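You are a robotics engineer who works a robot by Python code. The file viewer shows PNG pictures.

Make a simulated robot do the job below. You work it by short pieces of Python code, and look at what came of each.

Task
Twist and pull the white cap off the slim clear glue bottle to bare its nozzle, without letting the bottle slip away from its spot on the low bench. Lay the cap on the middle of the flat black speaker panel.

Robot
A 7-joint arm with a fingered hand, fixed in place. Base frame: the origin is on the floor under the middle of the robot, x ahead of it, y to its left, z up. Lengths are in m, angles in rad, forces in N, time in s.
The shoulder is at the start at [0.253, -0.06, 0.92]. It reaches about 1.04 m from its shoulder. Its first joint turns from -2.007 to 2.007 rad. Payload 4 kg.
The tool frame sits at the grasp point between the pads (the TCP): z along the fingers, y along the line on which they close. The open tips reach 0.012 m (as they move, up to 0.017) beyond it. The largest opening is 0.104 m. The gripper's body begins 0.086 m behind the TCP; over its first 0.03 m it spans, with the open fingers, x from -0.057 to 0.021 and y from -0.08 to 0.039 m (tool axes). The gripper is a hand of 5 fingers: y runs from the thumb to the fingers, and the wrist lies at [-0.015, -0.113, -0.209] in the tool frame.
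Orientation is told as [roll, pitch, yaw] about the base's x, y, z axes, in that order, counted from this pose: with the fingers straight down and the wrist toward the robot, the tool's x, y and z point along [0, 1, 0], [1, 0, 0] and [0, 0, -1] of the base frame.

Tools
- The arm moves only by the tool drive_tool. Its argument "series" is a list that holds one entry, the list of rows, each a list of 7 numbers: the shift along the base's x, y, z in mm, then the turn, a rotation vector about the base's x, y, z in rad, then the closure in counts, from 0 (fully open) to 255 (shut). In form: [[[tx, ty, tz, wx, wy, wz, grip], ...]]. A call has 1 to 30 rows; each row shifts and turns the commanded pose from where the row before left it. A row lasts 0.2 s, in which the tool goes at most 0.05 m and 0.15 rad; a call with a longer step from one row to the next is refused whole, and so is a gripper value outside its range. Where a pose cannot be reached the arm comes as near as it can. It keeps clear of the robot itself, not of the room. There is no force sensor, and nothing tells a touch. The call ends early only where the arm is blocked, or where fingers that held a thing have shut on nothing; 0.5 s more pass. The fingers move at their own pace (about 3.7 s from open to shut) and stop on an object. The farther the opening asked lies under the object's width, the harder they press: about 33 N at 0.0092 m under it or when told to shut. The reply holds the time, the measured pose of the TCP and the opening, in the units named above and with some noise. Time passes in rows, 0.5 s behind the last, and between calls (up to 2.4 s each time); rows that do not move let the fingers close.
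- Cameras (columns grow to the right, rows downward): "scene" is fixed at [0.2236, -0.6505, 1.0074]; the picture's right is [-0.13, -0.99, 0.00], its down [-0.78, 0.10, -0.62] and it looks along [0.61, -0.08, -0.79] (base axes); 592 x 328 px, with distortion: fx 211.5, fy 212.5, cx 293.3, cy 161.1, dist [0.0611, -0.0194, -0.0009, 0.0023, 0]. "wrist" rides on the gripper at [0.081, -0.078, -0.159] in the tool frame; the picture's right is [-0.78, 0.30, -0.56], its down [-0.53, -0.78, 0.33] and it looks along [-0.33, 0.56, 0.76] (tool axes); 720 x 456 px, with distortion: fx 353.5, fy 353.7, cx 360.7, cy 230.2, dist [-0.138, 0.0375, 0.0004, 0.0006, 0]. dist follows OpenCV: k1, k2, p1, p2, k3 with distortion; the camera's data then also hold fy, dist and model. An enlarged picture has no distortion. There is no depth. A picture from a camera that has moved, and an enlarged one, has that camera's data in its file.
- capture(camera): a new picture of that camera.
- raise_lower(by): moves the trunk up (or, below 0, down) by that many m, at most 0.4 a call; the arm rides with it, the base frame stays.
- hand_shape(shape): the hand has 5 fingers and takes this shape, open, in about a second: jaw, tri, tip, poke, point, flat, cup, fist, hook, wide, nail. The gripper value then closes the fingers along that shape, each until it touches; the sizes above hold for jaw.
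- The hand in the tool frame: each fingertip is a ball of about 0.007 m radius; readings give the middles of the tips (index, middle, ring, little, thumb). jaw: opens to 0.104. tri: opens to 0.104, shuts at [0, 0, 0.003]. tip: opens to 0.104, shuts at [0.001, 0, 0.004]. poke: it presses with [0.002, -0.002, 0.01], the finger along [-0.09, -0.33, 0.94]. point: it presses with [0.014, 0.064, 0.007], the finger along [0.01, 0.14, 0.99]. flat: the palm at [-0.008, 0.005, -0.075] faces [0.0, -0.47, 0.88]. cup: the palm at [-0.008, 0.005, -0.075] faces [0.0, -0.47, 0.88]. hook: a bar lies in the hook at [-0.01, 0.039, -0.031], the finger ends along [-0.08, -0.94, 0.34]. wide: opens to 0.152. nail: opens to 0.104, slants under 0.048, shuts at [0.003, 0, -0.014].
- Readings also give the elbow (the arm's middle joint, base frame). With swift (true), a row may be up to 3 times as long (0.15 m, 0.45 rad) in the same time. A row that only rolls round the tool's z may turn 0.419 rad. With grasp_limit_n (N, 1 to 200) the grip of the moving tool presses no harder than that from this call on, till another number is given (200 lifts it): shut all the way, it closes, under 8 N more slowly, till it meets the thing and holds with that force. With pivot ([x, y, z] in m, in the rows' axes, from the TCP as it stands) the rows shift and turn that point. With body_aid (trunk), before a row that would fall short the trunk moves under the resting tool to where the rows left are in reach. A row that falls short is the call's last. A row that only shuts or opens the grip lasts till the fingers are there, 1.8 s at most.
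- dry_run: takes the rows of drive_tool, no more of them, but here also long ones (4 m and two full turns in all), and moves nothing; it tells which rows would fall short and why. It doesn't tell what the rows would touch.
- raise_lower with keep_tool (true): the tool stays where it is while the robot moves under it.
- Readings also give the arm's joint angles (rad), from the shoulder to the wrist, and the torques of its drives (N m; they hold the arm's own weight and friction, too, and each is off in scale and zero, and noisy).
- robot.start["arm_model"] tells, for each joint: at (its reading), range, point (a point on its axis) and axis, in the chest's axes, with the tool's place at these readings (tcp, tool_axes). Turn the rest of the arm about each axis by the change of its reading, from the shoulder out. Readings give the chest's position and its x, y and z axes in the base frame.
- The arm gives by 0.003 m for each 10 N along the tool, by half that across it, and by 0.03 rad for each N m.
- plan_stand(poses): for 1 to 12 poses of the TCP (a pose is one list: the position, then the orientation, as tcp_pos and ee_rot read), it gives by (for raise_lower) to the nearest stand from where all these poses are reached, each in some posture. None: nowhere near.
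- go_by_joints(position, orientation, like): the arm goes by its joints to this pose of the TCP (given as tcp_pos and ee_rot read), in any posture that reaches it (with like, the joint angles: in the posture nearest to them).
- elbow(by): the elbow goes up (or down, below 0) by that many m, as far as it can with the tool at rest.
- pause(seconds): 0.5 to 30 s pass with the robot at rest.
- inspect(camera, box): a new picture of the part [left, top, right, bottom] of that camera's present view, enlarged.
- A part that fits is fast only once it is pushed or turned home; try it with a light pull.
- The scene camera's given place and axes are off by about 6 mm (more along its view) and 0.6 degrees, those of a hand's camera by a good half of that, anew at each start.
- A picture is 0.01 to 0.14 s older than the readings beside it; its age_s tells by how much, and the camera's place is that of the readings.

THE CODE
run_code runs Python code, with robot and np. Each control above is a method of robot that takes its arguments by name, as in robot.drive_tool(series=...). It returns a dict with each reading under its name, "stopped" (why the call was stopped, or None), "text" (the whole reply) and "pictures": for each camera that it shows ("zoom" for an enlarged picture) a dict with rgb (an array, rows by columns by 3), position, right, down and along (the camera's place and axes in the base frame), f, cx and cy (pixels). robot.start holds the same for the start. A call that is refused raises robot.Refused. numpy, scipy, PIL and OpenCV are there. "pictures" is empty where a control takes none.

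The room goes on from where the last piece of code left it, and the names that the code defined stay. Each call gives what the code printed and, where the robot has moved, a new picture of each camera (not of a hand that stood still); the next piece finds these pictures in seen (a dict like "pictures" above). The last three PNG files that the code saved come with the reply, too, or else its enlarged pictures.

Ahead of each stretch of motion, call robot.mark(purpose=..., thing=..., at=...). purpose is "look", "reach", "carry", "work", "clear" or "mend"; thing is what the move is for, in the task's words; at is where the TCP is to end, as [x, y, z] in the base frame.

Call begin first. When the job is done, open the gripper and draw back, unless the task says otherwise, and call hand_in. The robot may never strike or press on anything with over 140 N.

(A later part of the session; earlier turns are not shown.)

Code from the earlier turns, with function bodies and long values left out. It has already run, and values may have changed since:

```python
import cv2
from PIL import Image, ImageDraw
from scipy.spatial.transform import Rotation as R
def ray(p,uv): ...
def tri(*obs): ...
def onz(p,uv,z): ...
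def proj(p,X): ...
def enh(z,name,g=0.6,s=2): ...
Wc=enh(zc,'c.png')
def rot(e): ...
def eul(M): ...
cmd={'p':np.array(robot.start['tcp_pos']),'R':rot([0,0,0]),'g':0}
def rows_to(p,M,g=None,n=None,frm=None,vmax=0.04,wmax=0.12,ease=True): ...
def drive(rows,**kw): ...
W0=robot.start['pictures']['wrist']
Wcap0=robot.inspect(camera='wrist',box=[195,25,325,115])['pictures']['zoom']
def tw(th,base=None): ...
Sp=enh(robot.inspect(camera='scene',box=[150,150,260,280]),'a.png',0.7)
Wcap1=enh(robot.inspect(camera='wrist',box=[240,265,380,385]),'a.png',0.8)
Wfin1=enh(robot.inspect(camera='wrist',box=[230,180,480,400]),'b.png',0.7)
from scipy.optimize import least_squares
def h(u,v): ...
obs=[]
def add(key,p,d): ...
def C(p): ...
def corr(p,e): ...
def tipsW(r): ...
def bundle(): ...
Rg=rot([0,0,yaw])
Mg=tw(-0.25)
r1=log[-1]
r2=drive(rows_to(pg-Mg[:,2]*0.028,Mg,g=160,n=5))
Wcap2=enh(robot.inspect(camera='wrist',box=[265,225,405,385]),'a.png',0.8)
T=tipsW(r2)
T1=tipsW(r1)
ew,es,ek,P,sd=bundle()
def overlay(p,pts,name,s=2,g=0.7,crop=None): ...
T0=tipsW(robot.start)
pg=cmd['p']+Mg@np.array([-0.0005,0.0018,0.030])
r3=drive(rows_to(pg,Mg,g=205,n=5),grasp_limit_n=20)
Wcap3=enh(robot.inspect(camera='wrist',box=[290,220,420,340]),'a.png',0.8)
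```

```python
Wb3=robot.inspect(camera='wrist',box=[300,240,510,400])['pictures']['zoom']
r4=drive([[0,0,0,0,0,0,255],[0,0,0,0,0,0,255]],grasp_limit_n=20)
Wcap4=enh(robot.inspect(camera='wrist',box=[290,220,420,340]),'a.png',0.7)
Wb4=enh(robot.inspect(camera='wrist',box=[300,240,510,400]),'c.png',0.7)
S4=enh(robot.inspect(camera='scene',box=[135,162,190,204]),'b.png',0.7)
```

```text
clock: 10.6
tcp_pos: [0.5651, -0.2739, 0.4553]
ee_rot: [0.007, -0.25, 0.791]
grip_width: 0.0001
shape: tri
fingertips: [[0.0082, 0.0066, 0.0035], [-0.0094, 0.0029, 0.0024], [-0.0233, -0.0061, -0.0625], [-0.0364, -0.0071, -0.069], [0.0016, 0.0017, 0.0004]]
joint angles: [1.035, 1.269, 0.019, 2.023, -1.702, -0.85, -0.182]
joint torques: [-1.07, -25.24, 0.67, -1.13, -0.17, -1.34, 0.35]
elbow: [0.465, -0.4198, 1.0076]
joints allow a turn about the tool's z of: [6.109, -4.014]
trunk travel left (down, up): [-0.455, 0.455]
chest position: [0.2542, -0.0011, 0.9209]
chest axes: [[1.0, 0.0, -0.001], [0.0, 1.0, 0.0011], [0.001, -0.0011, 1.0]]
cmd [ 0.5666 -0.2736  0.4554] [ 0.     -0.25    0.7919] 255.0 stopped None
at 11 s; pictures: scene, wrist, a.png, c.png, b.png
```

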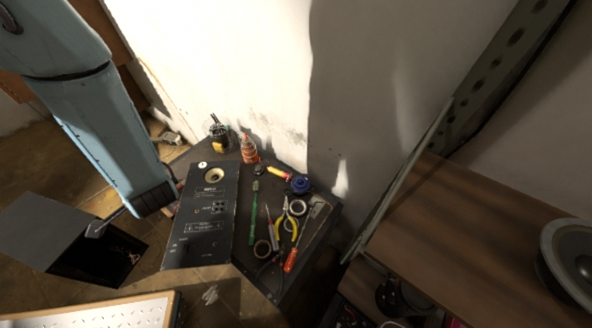

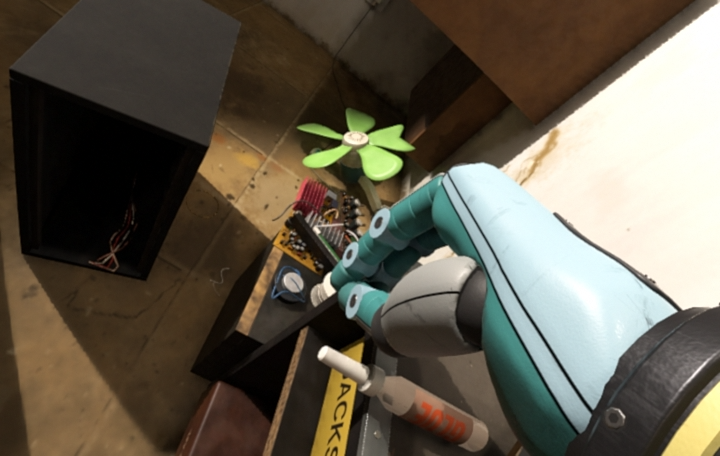

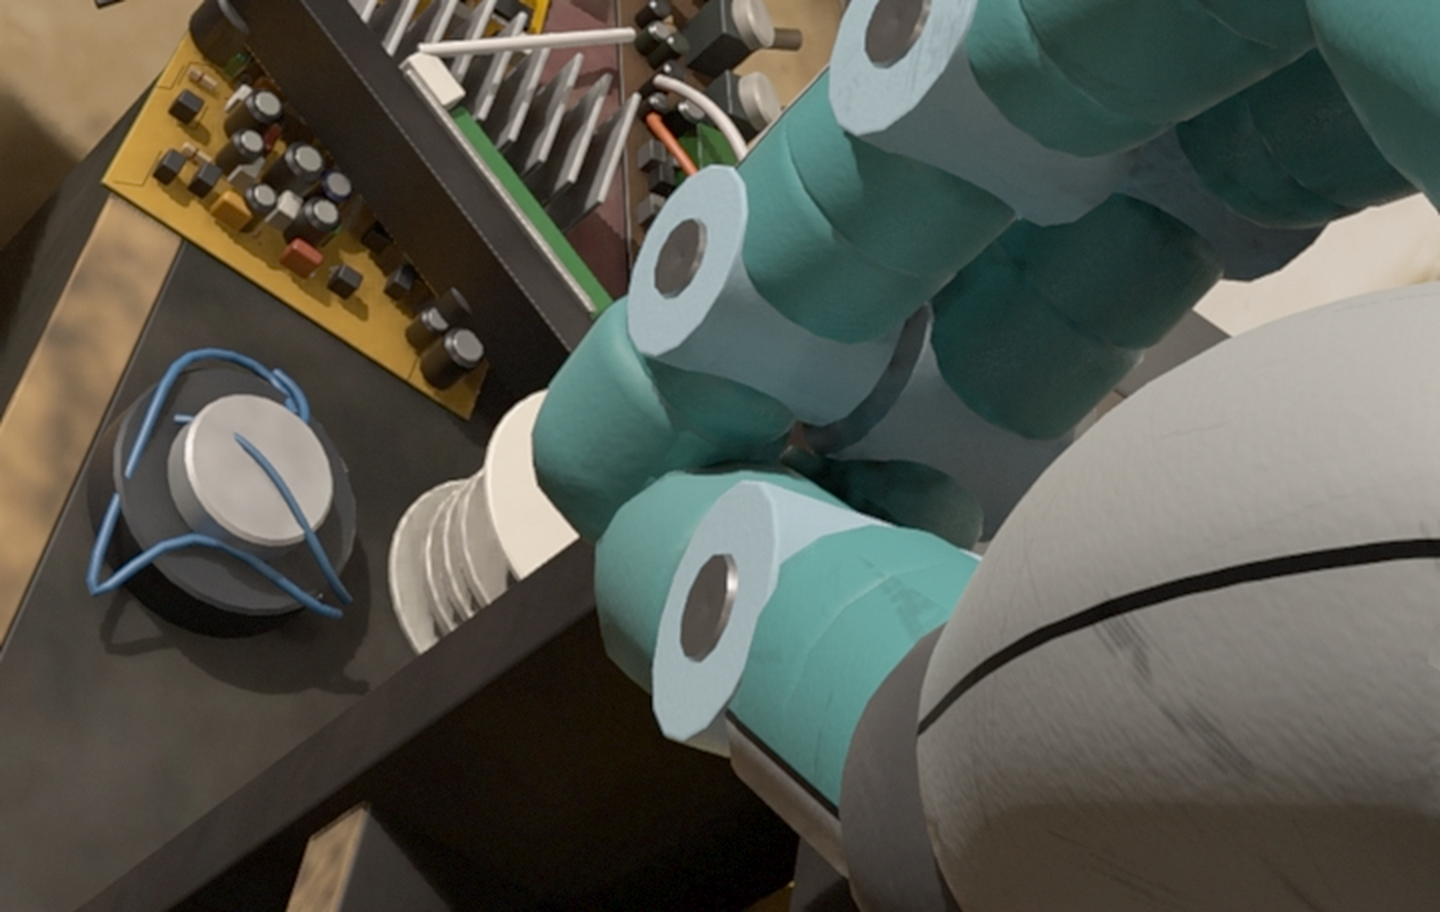

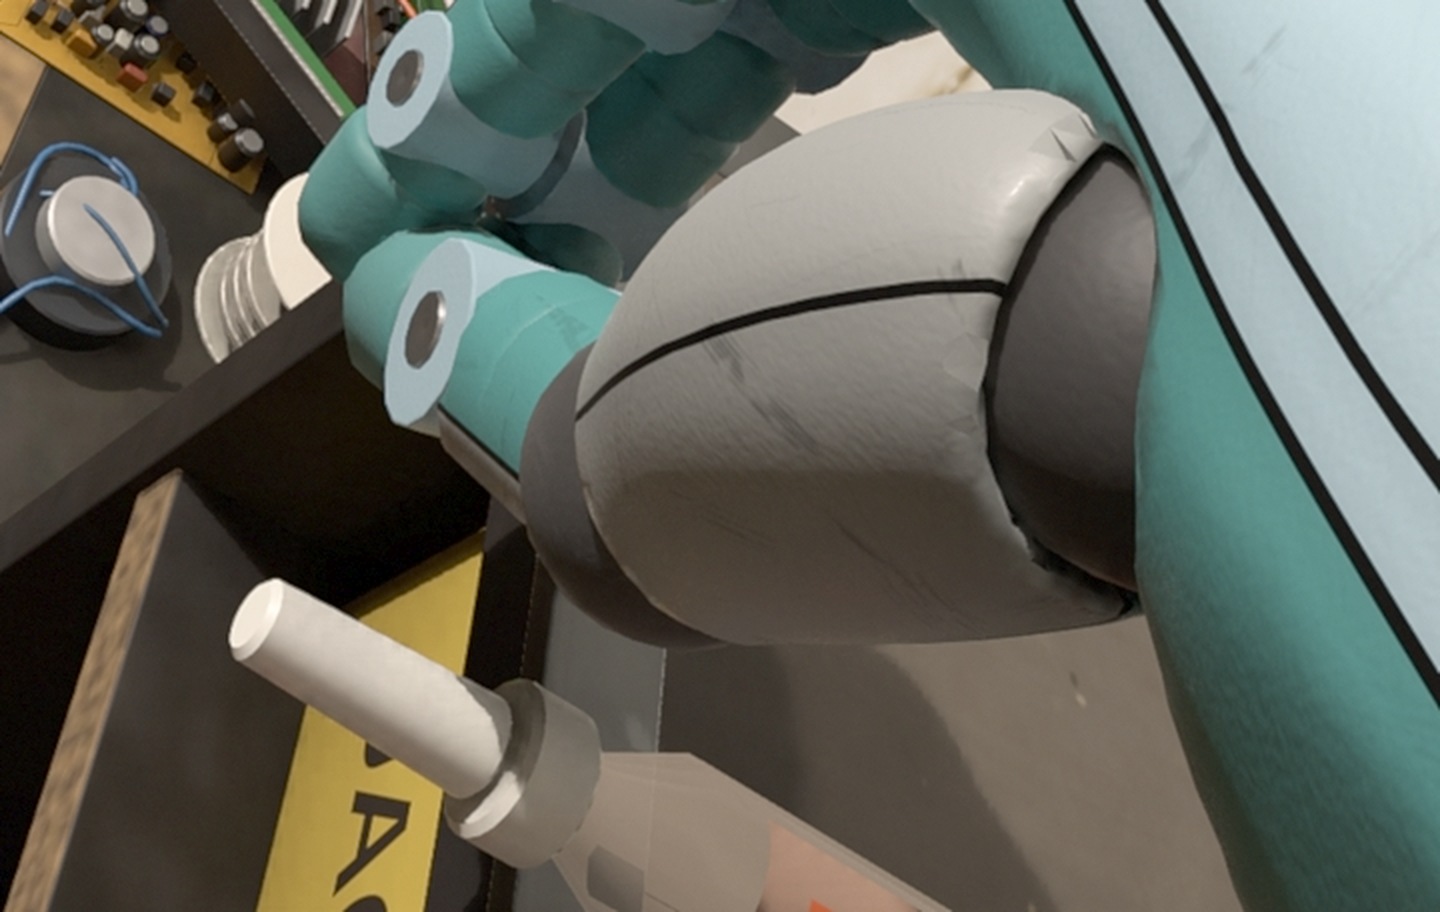

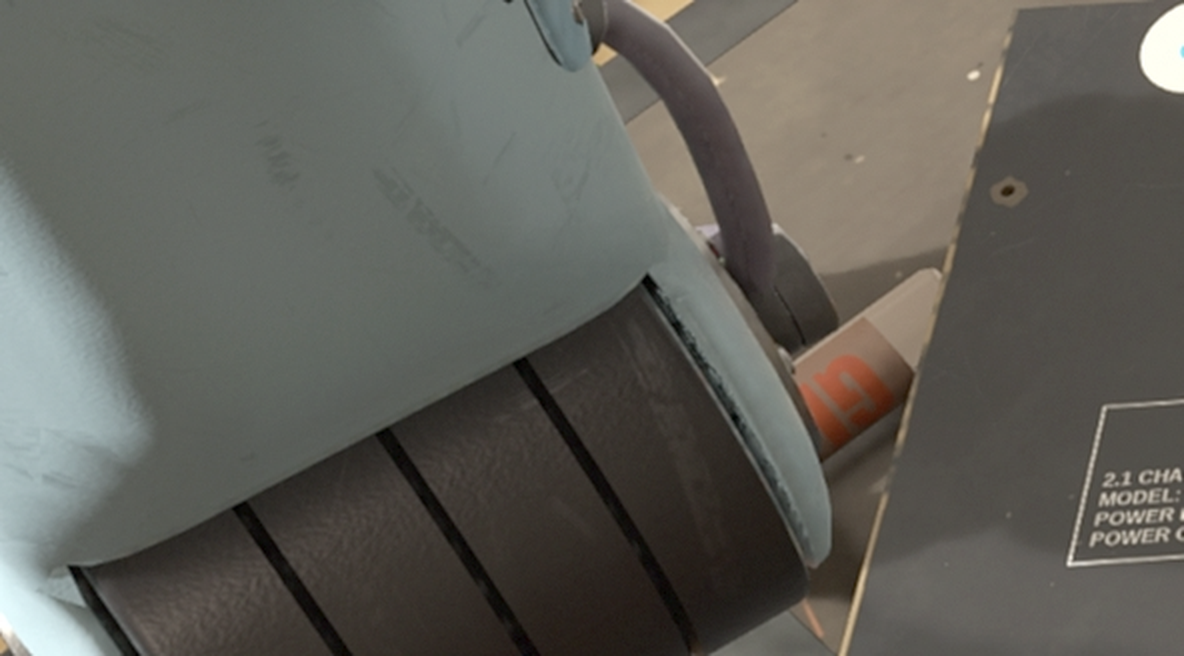

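```python
r=robot.inspect(camera='wrist',box=[300,240,510,400]);print(r['text'])
Wb5=enh(r,'a.png',0.7)
Wb6=enh(robot.inspect(camera='wrist',box=[305,325,515,456]),'b.png',0.7)
enh(Wb3,'c.png',0.7);
```

```text
2.69 times; it has an f, cx and cy of its own
at 11 s; pictures: a.png, b.png, c.png
```

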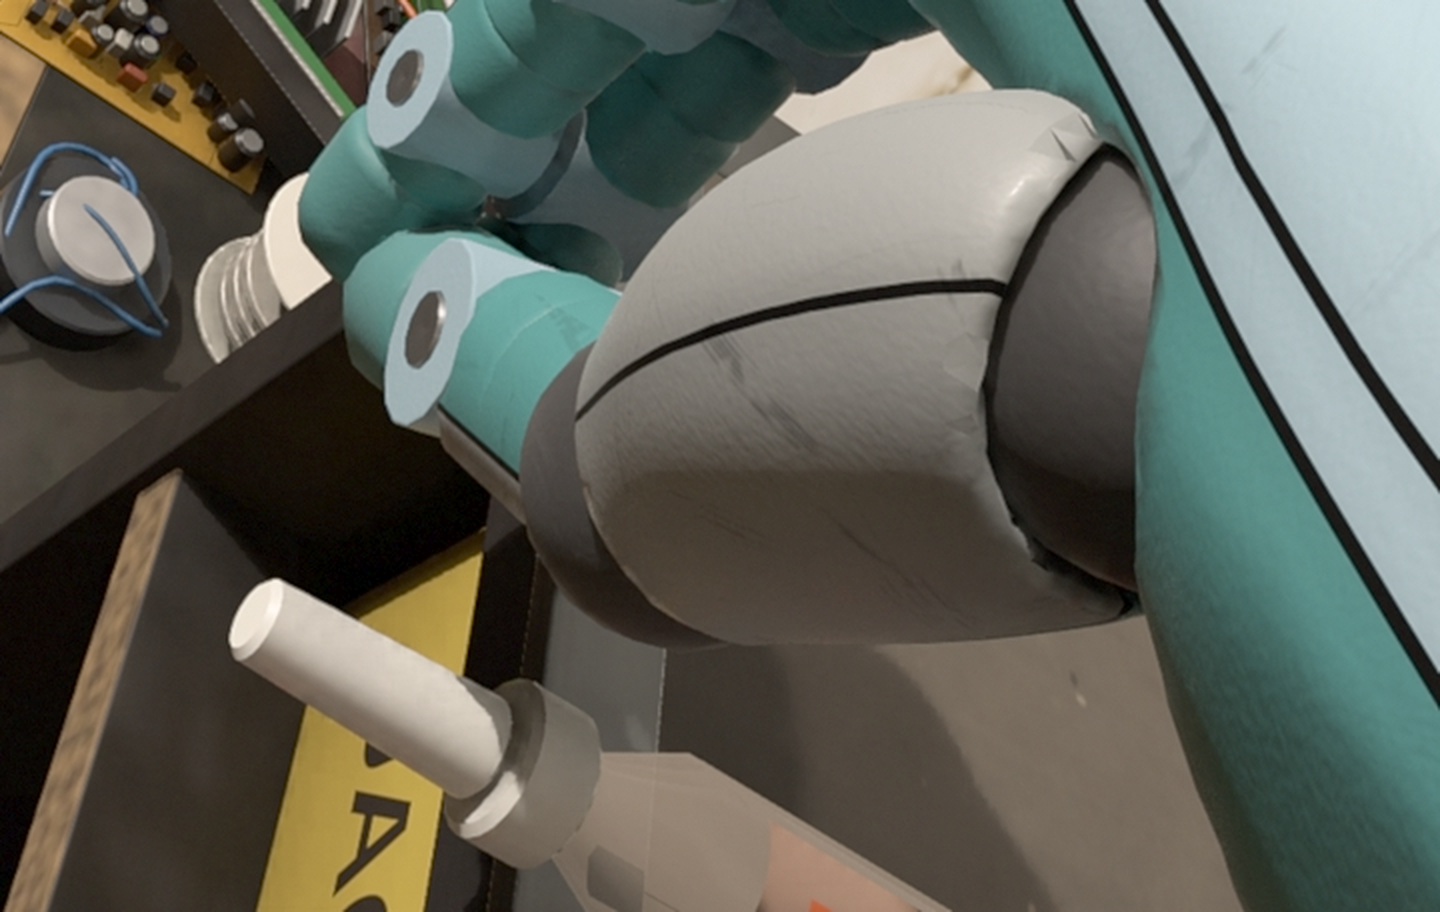

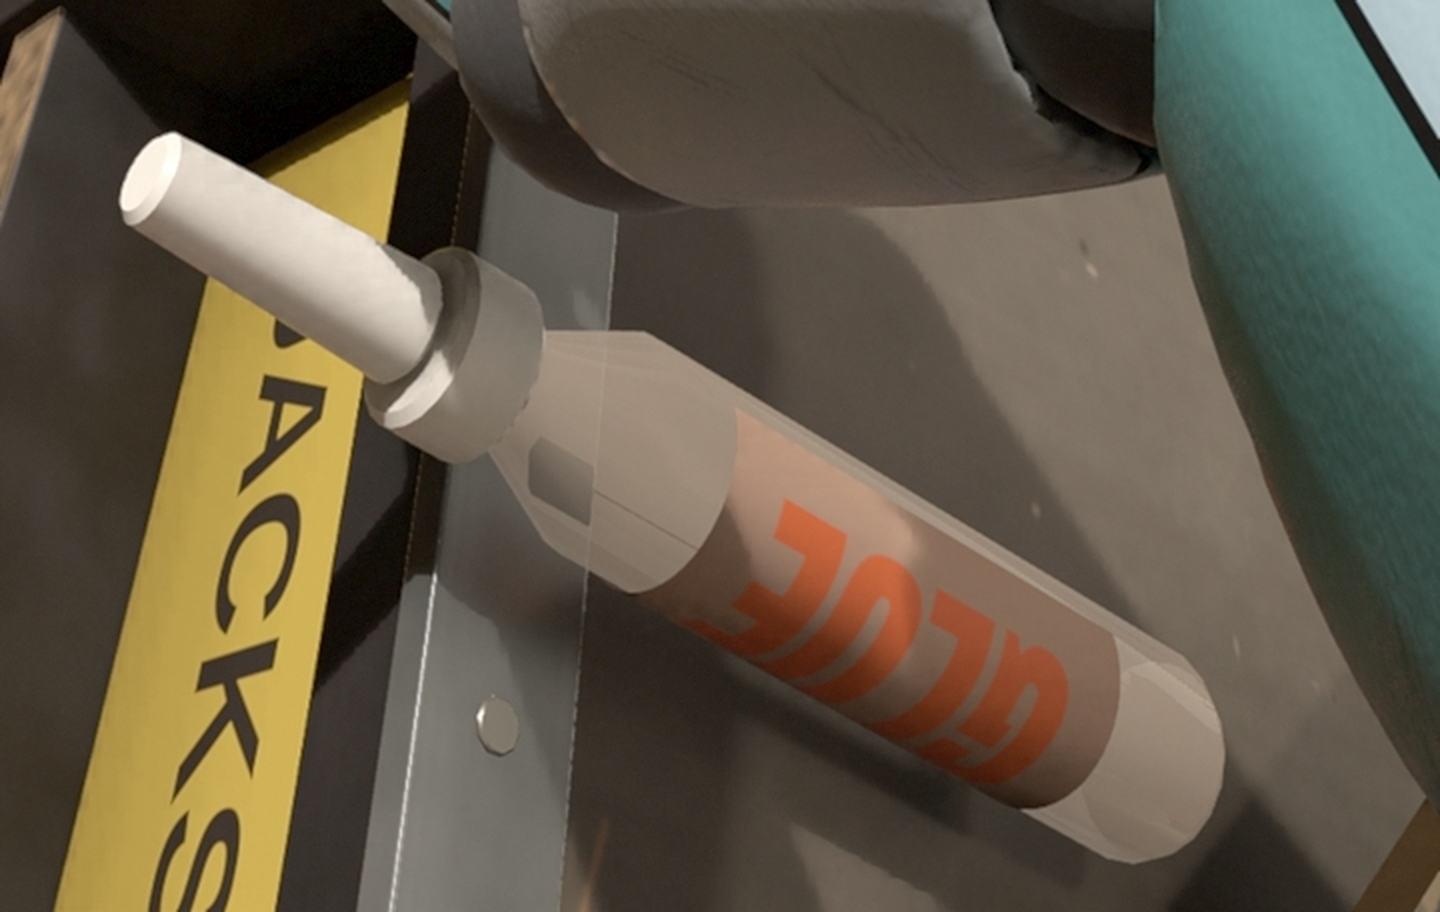

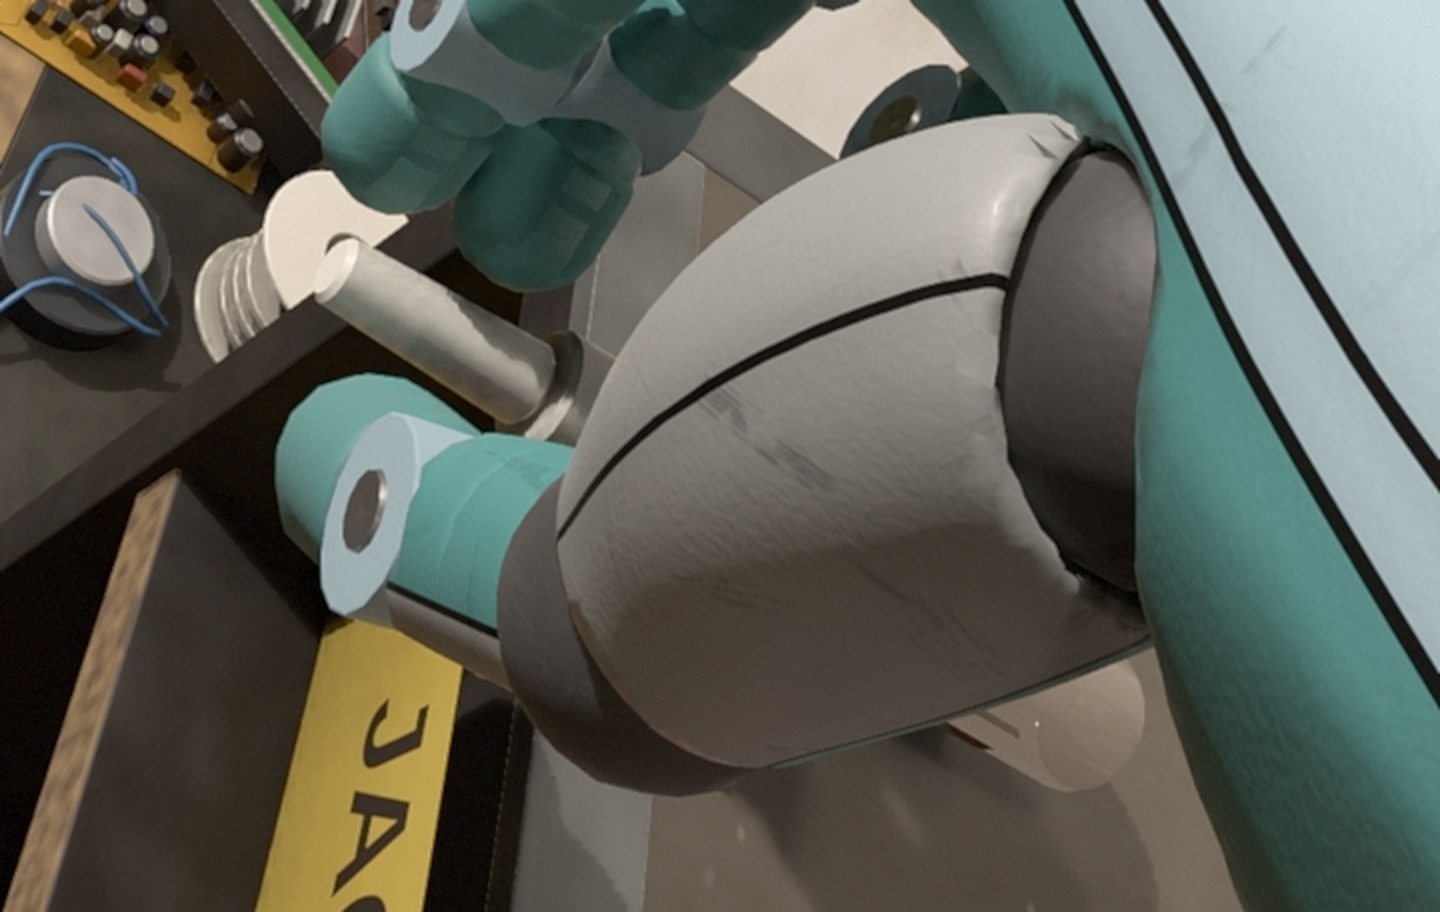

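```python
Wf3=robot.capture(camera='wrist')['pictures']['wrist']
add('w3',Wcap3,dict(tip=(583,524),base=(858,682),wire=(238,437),capa=(463,348),yb=(469,419),V=(92,591),junc=(1098,381),shelf=(364,802),ybl=(102,183)))
add('w3',Wb6,dict(rivet2=(498,726)));add('w3',Wb3,dict(bottom=(1090,727)))
T3=tipsW(r3);T4=tipsW(r4)
overlay(corr(Wcap3,ew),[(t,.007) for t in T3],'a.png')
def side(ims,name,s=2):
    im=np.concatenate([cv2.resize((255*(p['rgb']/255.)**.6).astype(np.uint8),None,fx=s,fy=s,interpolation=cv2.INTER_CUBIC) for p in ims],0);Image.fromarray(im).save(name)
side([W0],'b.png');side([Wf3],'c.png')
for p in (Wcap3,Wcap4,Wb5,Wf3): print(p['position'],p['along'],p['right'])
```

```text
[ 0.427  -0.3011  0.5889] [ 0.7443  0.2867 -0.6033] [ 0.6616 -0.4404  0.607 ]
[ 0.4269 -0.3011  0.589 ] [ 0.7443  0.2865 -0.6034] [ 0.6615 -0.4405  0.6069]
[ 0.4269 -0.301   0.589 ] [ 0.7443  0.2865 -0.6034] [ 0.6615 -0.4405  0.6069]
[ 0.4269 -0.301   0.589 ] [ 0.7443  0.2865 -0.6034] [ 0.6615 -0.4405  0.6069]
at 11 s; pictures: a.png, b.png, c.png
```

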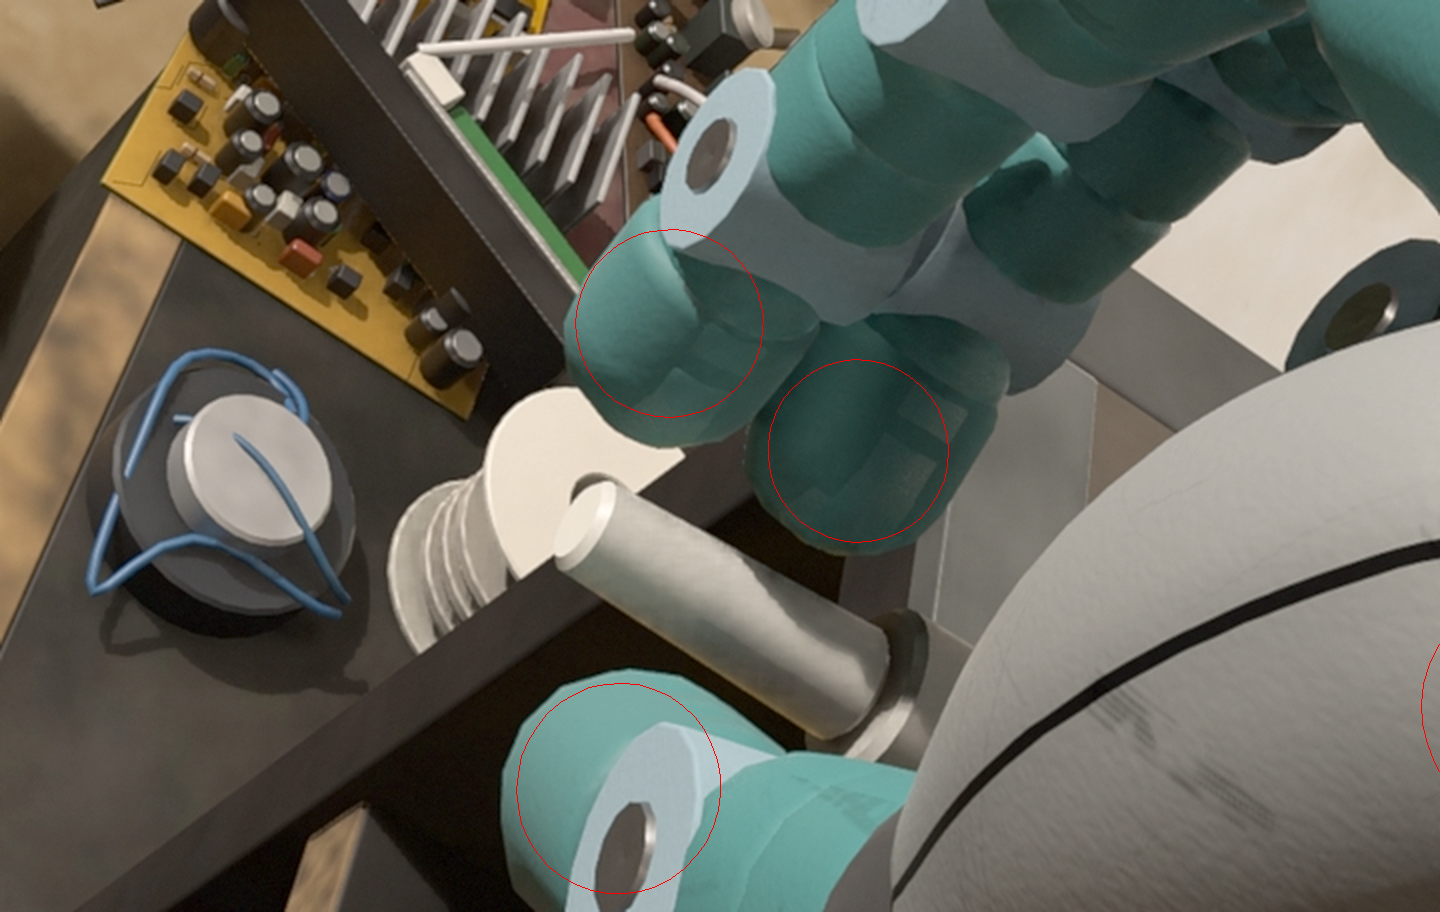

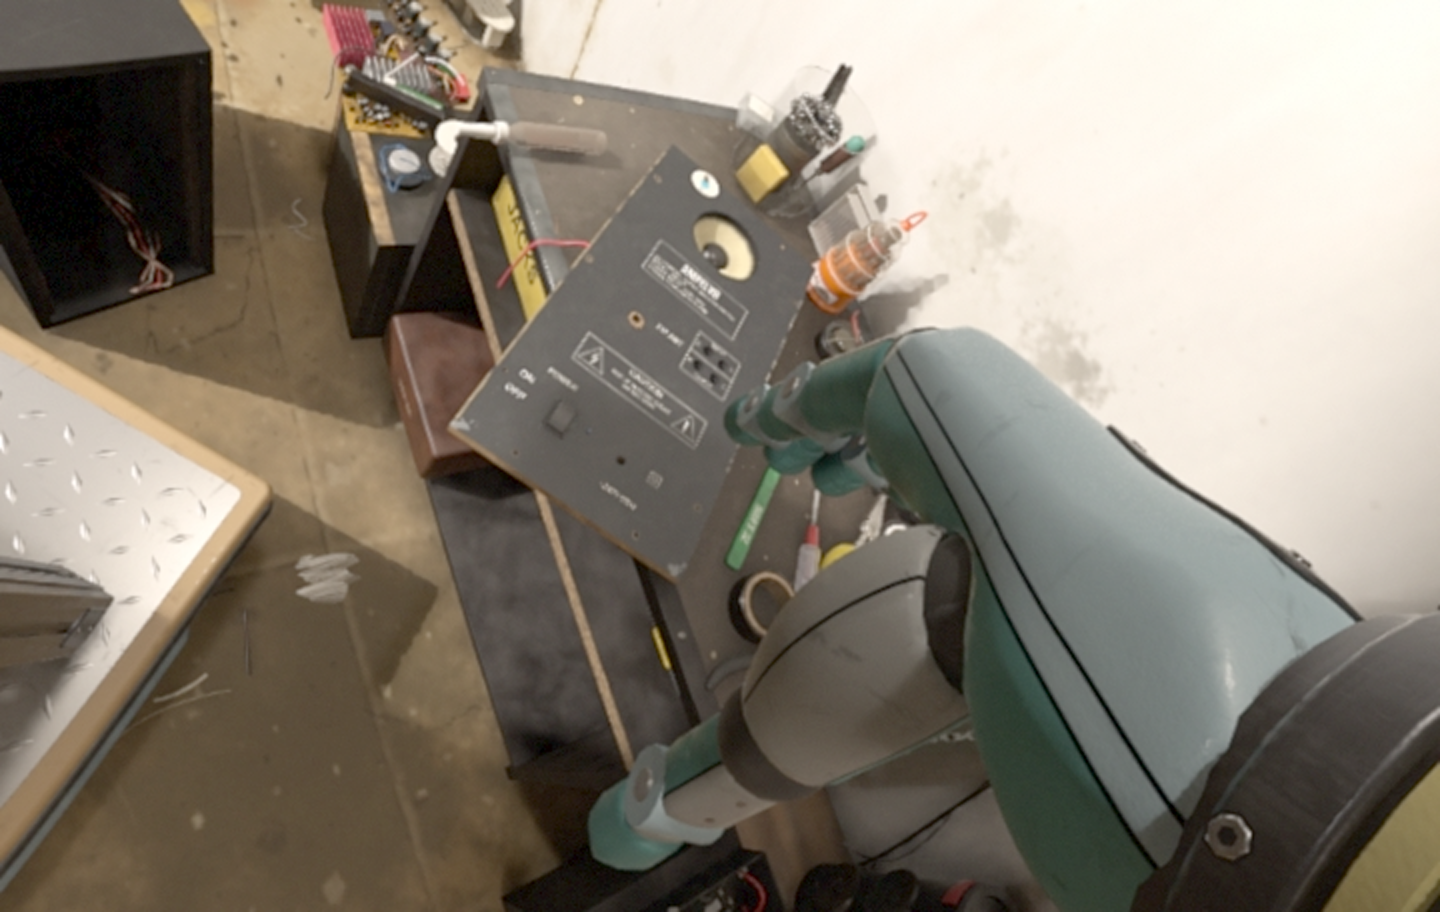

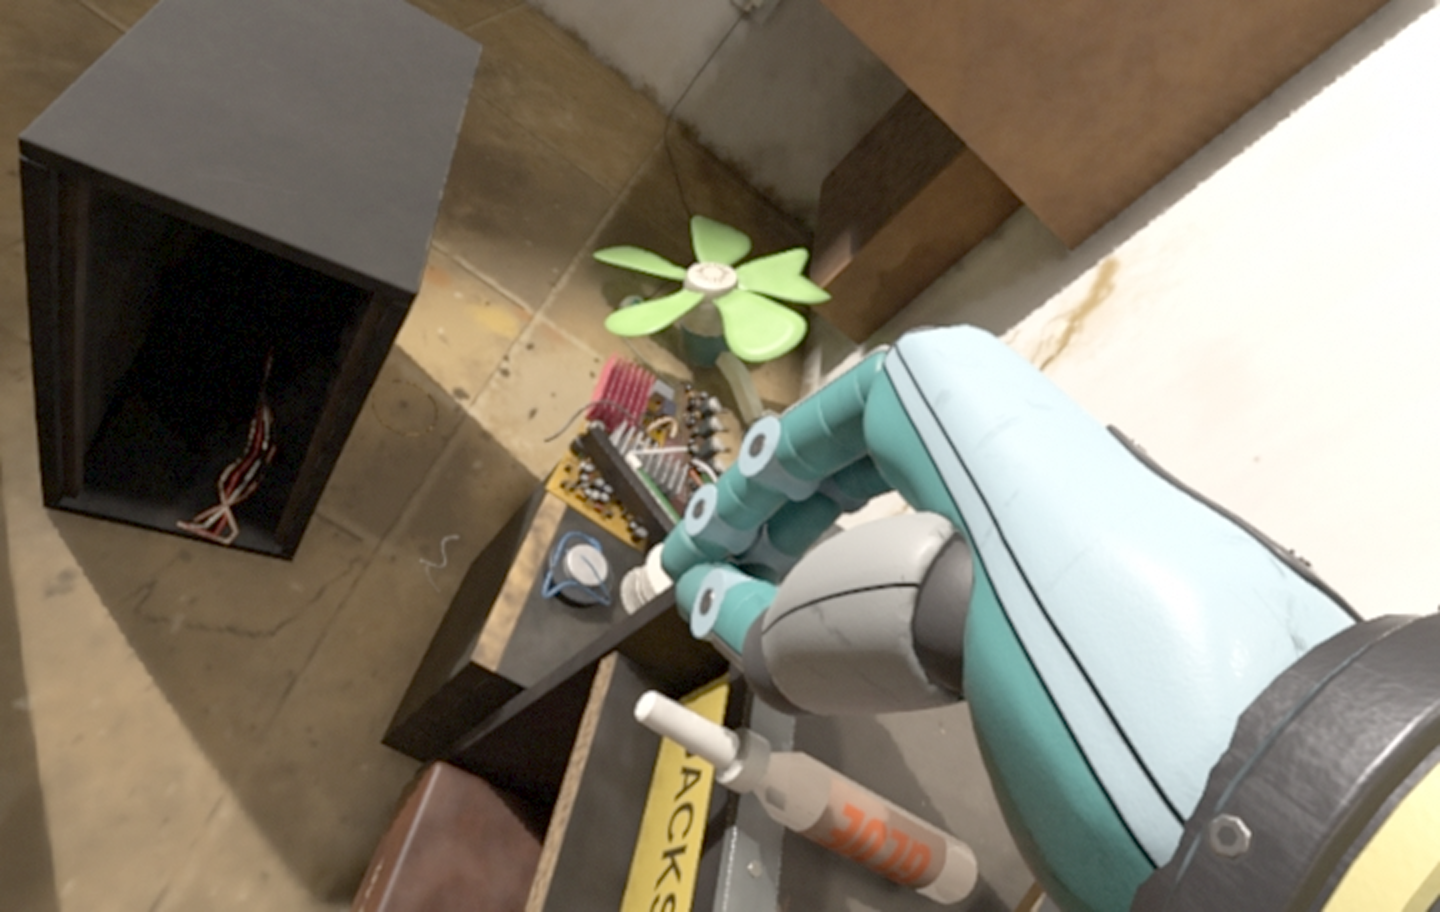

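```python
add('w0',W0,dict(f1=(214,274),f2=(45,328),bt=(212,50),f3=(353,337),f4=(300,200)))
add('w3',Wf3,dict(f1=(291,561),f2=(46,507),bt=(417,292),f3=(383,742),f4=(458,537)))
fixed=[('w2',Wcap2,T[0],h(820,152),5),('w2',Wcap2,T[1],h(952,225),5),('w2',Wcap2,T[4],h(705,680),7),('w1',Wfin1,T1[0],h(722,275),4),('w1',Wfin1,T1[1],h(812,332),4),('w1',Wfin1,T1[4],h(630,686),6),
 ('w3',Wcap3,T3[0],h(668,345),7),('w3',Wcap3,T3[1],h(852,453),7),('w3',Wcap3,T3[4],h(628,795),9)]
floor=['f1','f2','f3','f4'];levels=[['junc','fj','spot'],['rivet','rivet2'],['ant','hole','sB1','sB2','sL2','sR1','sR3','sTL','sTR','sq','st']]
def bundle(sz=0.015,usefloor=True,sr=.001):
    names=sorted({o[0] for o in obs});keys=sorted({o[1] for o in obs if o[1]!='s'})
    X0=np.array([tri(*[(o[2],o[3]) for o in obs if o[0]==n])[0] for n in names])
    nk=len(keys)
    groups={}
    for n,k,p,uv in obs: groups.setdefault(id(p),[k,p,[],[]]);groups[id(p)][2].append(n);groups[id(p)][3].append(uv)
    def un(x): return x[:6],x[6:12],dict(zip(keys,x[12:12+6*nk].reshape(-1,6))),dict(zip(names,x[12+6*nk:].reshape(-1,3)))
    def res(x):
        ew,es,ek,P=un(x);r=[ew/np.r_[.003,.003,sz,[.005]*3],es/np.r_[.005,.005,.012,[.008]*3]]+[e/np.r_[[.0006]*3,[sr]*3] for e in ek.values()]
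        for k,p,ns,uvs in groups.values():
            q=corr(p,es if k=='s' else ew+ek[k]);r.append(((proj(q,np.array([P[n] for n in ns]))-np.array(uvs))/0.7).ravel())
        for k,p,X,uv,sg in fixed: r.append((proj(corr(p,ew+ek[k]),X)[0]-uv)/sg)
        if usefloor: r.append(np.array([P[n][2] for n in floor])/.002)
        for L in levels: z=np.array([P[n][2] for n in L]);r.append((z-z.mean())/.0007)
        return np.concatenate(r)
    s=least_squares(res,np.r_[np.zeros(12+6*nk),X0.ravel()],x_scale=1e-3,loss='soft_l1')
    ew,es,ek,P=un(s.x);sd=un(np.sqrt(np.diag(np.linalg.inv(s.jac.T@s.jac))))
    print('cost',s.cost,'ew',ew,sd[0],'es',es,ek);return ew,es,ek,P,sd[3]
for uf in (False,True):
    ew,es,ek,P,sd=bundle(usefloor=uf)
    for n in ['tip','base','bottom','junc','ant']+floor: print(n,P[n],sd[n])
    for n in ['tip','base']: print(n,rot(r3['ee_rot']).T@(P[n]-r3['tcp_pos']))
q=corr(Wb6,ew+ek['w3'])
for n,uv in dict(tip=(146,176),base=(404,322),bottom=(1140,762)).items():
    X=onz(q,h(*uv),P[n][2]);print(n,X,Rg.T@(X-P[n]))
```

```text
cost 38.69975471728333 ew [ 0.0016 -0.0019  0.0029  0.0026 -0.0011  0.0013] [0.0007 0.001  0.0021 0.0029 0.0017 0.0024] es [-0.0017  0.0066 -0.0022 -0.0046  0.005  -0.0031] {'w0': array([ 0.0002, -0.0002, -0.0002,  0.0004, -0.0001, -0.0001]), 'w1': array([ 0.0002,  0.0005, -0.0002, -0.0002, -0.0012,  0.0002]), 'w2': array([-0.0008,  0.0001,  0.0002, -0.0002,  0.    ,  0.0004]), 'w3': array([ 0.0001, -0.0006,  0.0001,  0.0001,  0.0013, -0.0005])}
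tip [ 0.5598 -0.2658  0.4513] [0.002  0.0006 0.0022]
base [ 0.5776 -0.2832  0.4513] [0.0021 0.0006 0.0021]
bottom [ 0.6392 -0.3448  0.4506] [0.0024 0.0007 0.002 ]
junc [ 0.6373 -0.2646  0.4415] [0.0024 0.0008 0.0021]
ant [ 0.4915 -0.4299  0.4774] [0.0021 0.0008 0.0022]
f1 [ 0.5978 -0.054   0.0018] [0.004  0.0041 0.0099]
f2 [0.4423 0.0179 0.0071] [0.002  0.0032 0.0065]
f3 [ 0.6197 -0.2198  0.0159] [0.0048 0.0022 0.0108]
f4 [ 0.7473 -0.0601  0.0045] [0.0103 0.007  0.0172]
tip [0.0095 0.0009 0.0045]
base [-0.0154  0.001   0.0043]
cost 39.99568713947419 ew [ 0.0015 -0.0015  0.0039  0.0038 -0.0011  0.0005] [0.0007 0.0009 0.002  0.0029 0.0018 0.0023] es [-0.0011  0.0066 -0.0018 -0.0036  0.0047 -0.0038] {'w0': array([ 0.0004, -0.0003, -0.0004,  0.0005, -0.0002, -0.    ]), 'w1': array([ 0.0002,  0.0005, -0.0002, -0.0002, -0.0011,  0.0003]), 'w2': array([-0.0008,  0.0002,  0.0002, -0.0002,  0.0001,  0.0003]), 'w3': array([ 0.    , -0.0005,  0.0003,  0.    ,  0.0014, -0.0006])}
tip [ 0.5609 -0.2656  0.45  ] [0.0019 0.0006 0.002 ]
base [ 0.5787 -0.2831  0.4501] [0.002  0.0006 0.002 ]
bottom [ 0.6405 -0.3447  0.4495] [0.0022 0.0007 0.0019]
junc [ 0.6387 -0.2644  0.4403] [0.0022 0.0007 0.0019]
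ant [ 0.4925 -0.4301  0.4764] [0.002  0.0008 0.0021]
f1 [ 0.599  -0.0534 -0.    ] [0.0018 0.0017 0.002 ]
f2 [0.4436 0.0206 0.0005] [0.0018 0.0018 0.002 ]
f3 [ 0.6263 -0.2174  0.0004] [0.0021 0.0016 0.002 ]
f4 [ 0.7504 -0.0583  0.    ] [0.0022 0.0019 0.002 ]
tip [0.0089 0.0015 0.0059]
base [-0.0161  0.0016  0.0056]
tip [ 0.535  -0.2924  0.45  ] [-0.0004 -0.0373  0.    ]
base [ 0.552  -0.3107  0.4501] [-0.0004 -0.0384  0.    ]
bottom [ 0.6097 -0.3749  0.4495] [ 0.0007 -0.0431  0.    ]
at 11 s; pictures: none, as the robot has not moved
```

```python
def intool(p,k,r,uv,x):
    o,d=ray(corr(p,ew+ek[k]),h(*uv));M=rot(r['ee_rot']);o=M.T@(o-r['tcp_pos']);d=M.T@d;return (o+d*(x-o[0])/d[0])*1000
for x in (.016,.018):
    print('index DIP',intool(Wcap3,'w3',r3,(712,155),x),intool(Wcap4,'w3',r4,(680,258),x),'PIP',intool(Wcap4,'w3',r4,(895,20),x))
for x in (.008,.010,.012):
    print('thumb IP',intool(W0,'w0',robot.start,(643,784),x),intool(Wcap2,'w2',r2,(720,730),x),intool(Wcap3,'w3',r3,(625,857),x),intool(Wcap4,'w3',r4,(708,607),x))
NB={n:onz(q,h(*uv),0.4498) for n,uv in dict(tip=(146,176),base=(404,322),bottom=(1140,762)).items()}
def width(p,u1,u2,X): return np.arccos(ray(p,h(*u1))[1]@ray(p,h(*u2))[1])*np.linalg.norm(X-p['position'])*1000
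print('tip d',width(q,(177,133),(127,224),NB['tip']),'base d',width(q,(436,270),(372,381),NB['base']),'collar',width(q,(480,255),(385,427),NB['base']),'body',width(q,(1178,655),(1070,835),NB['bottom']))
```

```text
index DIP [16.     24.5896 -8.2715] [16.     15.009  -9.7617] PIP [ 16.      27.7183 -29.0228]
index DIP [ 18.      21.3955 -12.9847] [ 18.      12.1212 -14.4305] PIP [ 18.      24.4252 -33.0773]
thumb IP [  8.     -53.9189 -14.1161] [  8.     -37.3714 -17.1705] [  8.     -26.0663 -15.9962] [  8.      -9.1616 -15.5863]
thumb IP [ 10.     -54.5608 -18.0785] [ 10.     -38.474  -21.1352] [ 10.     -27.4662 -19.9576] [ 10.     -11.0389 -19.5621]
thumb IP [ 12.     -55.2027 -22.041 ] [ 12.     -39.5765 -25.0998] [ 12.     -28.8661 -23.9191] [ 12.     -12.9163 -23.5379]
tip d 7.314586699286098 base d 9.457499513316392 collar 14.447432371688846 body 18.040883410311107
at 11 s; pictures: none, as the robot has not moved
```

```python
from scipy.interpolate import CubicSpline
def path(pts,M,gs,n,frm=None):
    f=frm or cmd
    pts=np.array([f['p']]+list(pts));d=np.r_[0,np.cumsum(np.linalg.norm(np.diff(pts,axis=0),axis=1))];d/=d[-1]
    from scipy.interpolate import PchipInterpolator
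    t=np.linspace(0,1,n+1);s=0.5*t+0.5*(3*t**2-2*t**3);X=PchipInterpolator(d,pts)(s);G=np.interp(s,d,[f['g']]+list(gs))
    w=R.from_matrix(M@f['R'].T).as_rotvec()
    return [[*((X[i+1]-X[i])*1000),*(w*(s[i+1]-s[i])),round(G[i+1])] for i in range(n)]
P0={n:P[n].copy() for n in ('tip','base','bottom')}
a0=P0['tip']-P0['bottom'];a0[2]=0;a0/=np.linalg.norm(a0)
a=NB['tip']-NB['bottom'];a/=np.linalg.norm(a);yaw=np.arctan2(-a[0],a[1]);print(yaw)
Rg=rot([0,0,yaw]);Mg=tw(-0.25)
bias=np.array(r4['tcp_pos'])-cmd['p']
pg=NB['base']+a*0.014-Mg@np.array([0,0,0.001])-bias
robot.mark(purpose='mend',thing='white cap of the glue bottle',at=pg.tolist())
rows=path([cmd['p']+[-0.004,-0.004,0.02],pg+[0,0,0.028],pg],Mg,[215,195,205],12)
r5=drive(rows)
Wcap5=enh(robot.inspect(camera='wrist',box=[290,220,420,340]),'a.png',0.7)
for n in ['tip','base']: print(n,proj(corr(Wcap5,ew),NB[n])*2+.5,rot(r5['ee_rot']).T@(NB[n]-r5['tcp_pos']))
```

```text
0.7327821235788273
clock: 14.2
tcp_pos: [0.543, -0.3011, 0.451]
ee_rot: [0.006, -0.249, 0.734]
grip_width: 0.0188
shape: tri
fingertips: [[0.0091, 0.0179, 0.0048], [-0.0092, 0.0173, 0.0039], [-0.0255, -0.0075, -0.0554], [-0.0372, -0.0087, -0.0607], [0.0, -0.0188, 0.0034]]
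joint angles: [1.084, 1.279, -0.021, 2.007, -1.716, -0.888, -0.178]
joint torques: [-2.09, -24.87, 1.16, -1.7, -0.09, -1.28, 0.29]
elbow: [0.4475, -0.4302, 1.0046]
joints allow a turn about the tool's z of: [5.76, -4.014]
trunk travel left (down, up): [-0.455, 0.455]
chest position: [0.2541, -0.0011, 0.9209]
chest axes: [[1.0, 0.0, -0.0009], [0.0, 1.0, 0.0011], [0.0009, -0.0011, 1.0]]
cmd [ 0.5443 -0.3001  0.4509] [ 0.     -0.25    0.7328] 205.0 stopped None
tip [[579.6987 543.5041]] [ 0.0117 -0.0002  0.0013]
base [[855.3237 701.0238]] [-0.0134  0.0002  0.0012]
at 14 s; pictures: scene, wrist, a.png
```

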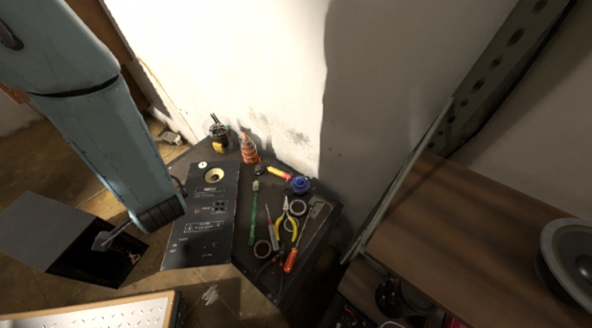

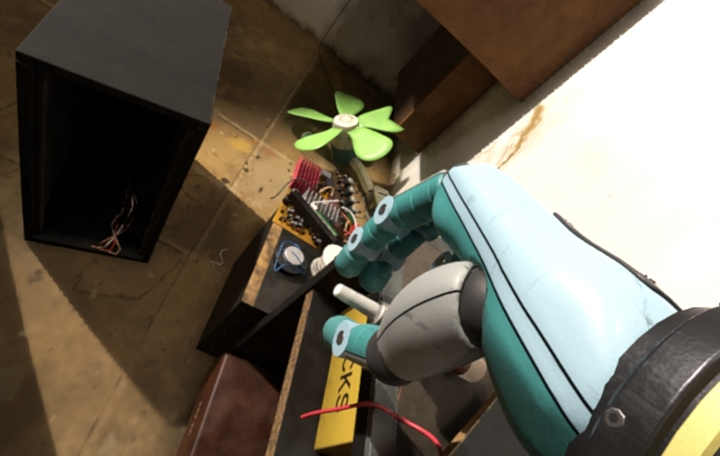

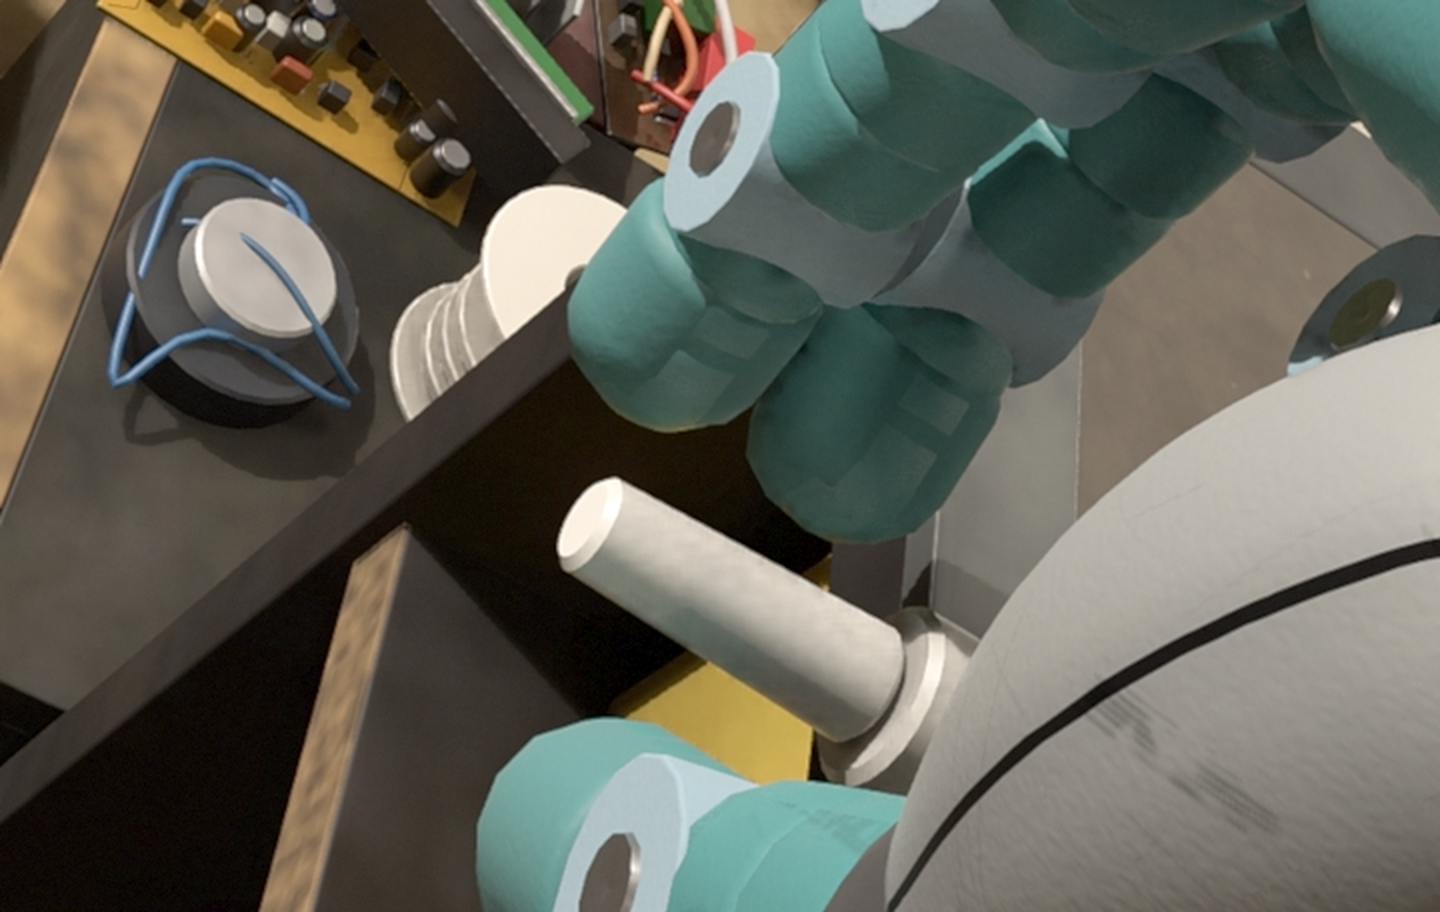

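```python
def look():
    global Wc_,Wb_,S_
    Wc_=enh(robot.inspect(camera='wrist',box=[290,220,420,340]),'a.png',0.7)
    Wb_=enh(robot.inspect(camera='wrist',box=[300,270,520,420]),'b.png',0.7)
    S_=enh(robot.inspect(camera='scene',box=[135,162,190,204]),'c.png',0.7)
    return Wc_,Wb_,S_
Wb5=robot.inspect(camera='wrist',box=[300,270,520,420])['pictures']['zoom']
r6=drive([[0,0,0,0,0,0,255],[0,0,0,0,0,0,255]],grasp_limit_n=5)
L6=look()
```

```text
clock: 15.9
tcp_pos: [0.5431, -0.3009, 0.451]
ee_rot: [0.008, -0.249, 0.733]
grip_width: 0.0014
shape: tri
fingertips: [[0.0091, 0.0066, 0.0034], [-0.0091, 0.0092, 0.0042], [-0.0253, -0.0066, -0.0614], [-0.0366, -0.007, -0.0676], [0.0002, -0.0101, 0.0028]]
joint angles: [1.084, 1.279, -0.021, 2.007, -1.716, -0.887, -0.178]
joint torques: [-1.37, -25.89, 0.39, -2.11, -0.15, -1.33, 0.38]
elbow: [0.4475, -0.4302, 1.0046]
joints allow a turn about the tool's z of: [5.76, -4.014]
trunk travel left (down, up): [-0.455, 0.455]
chest position: [0.2541, -0.0011, 0.9209]
chest axes: [[1.0, 0.0, -0.0009], [0.0, 1.0, 0.0011], [0.0009, -0.0011, 1.0]]
cmd [ 0.5443 -0.3001  0.4509] [ 0.     -0.25    0.7328] 255.0 stopped None
at 16 s; pictures: scene, wrist, a.png, b.png, c.png
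```

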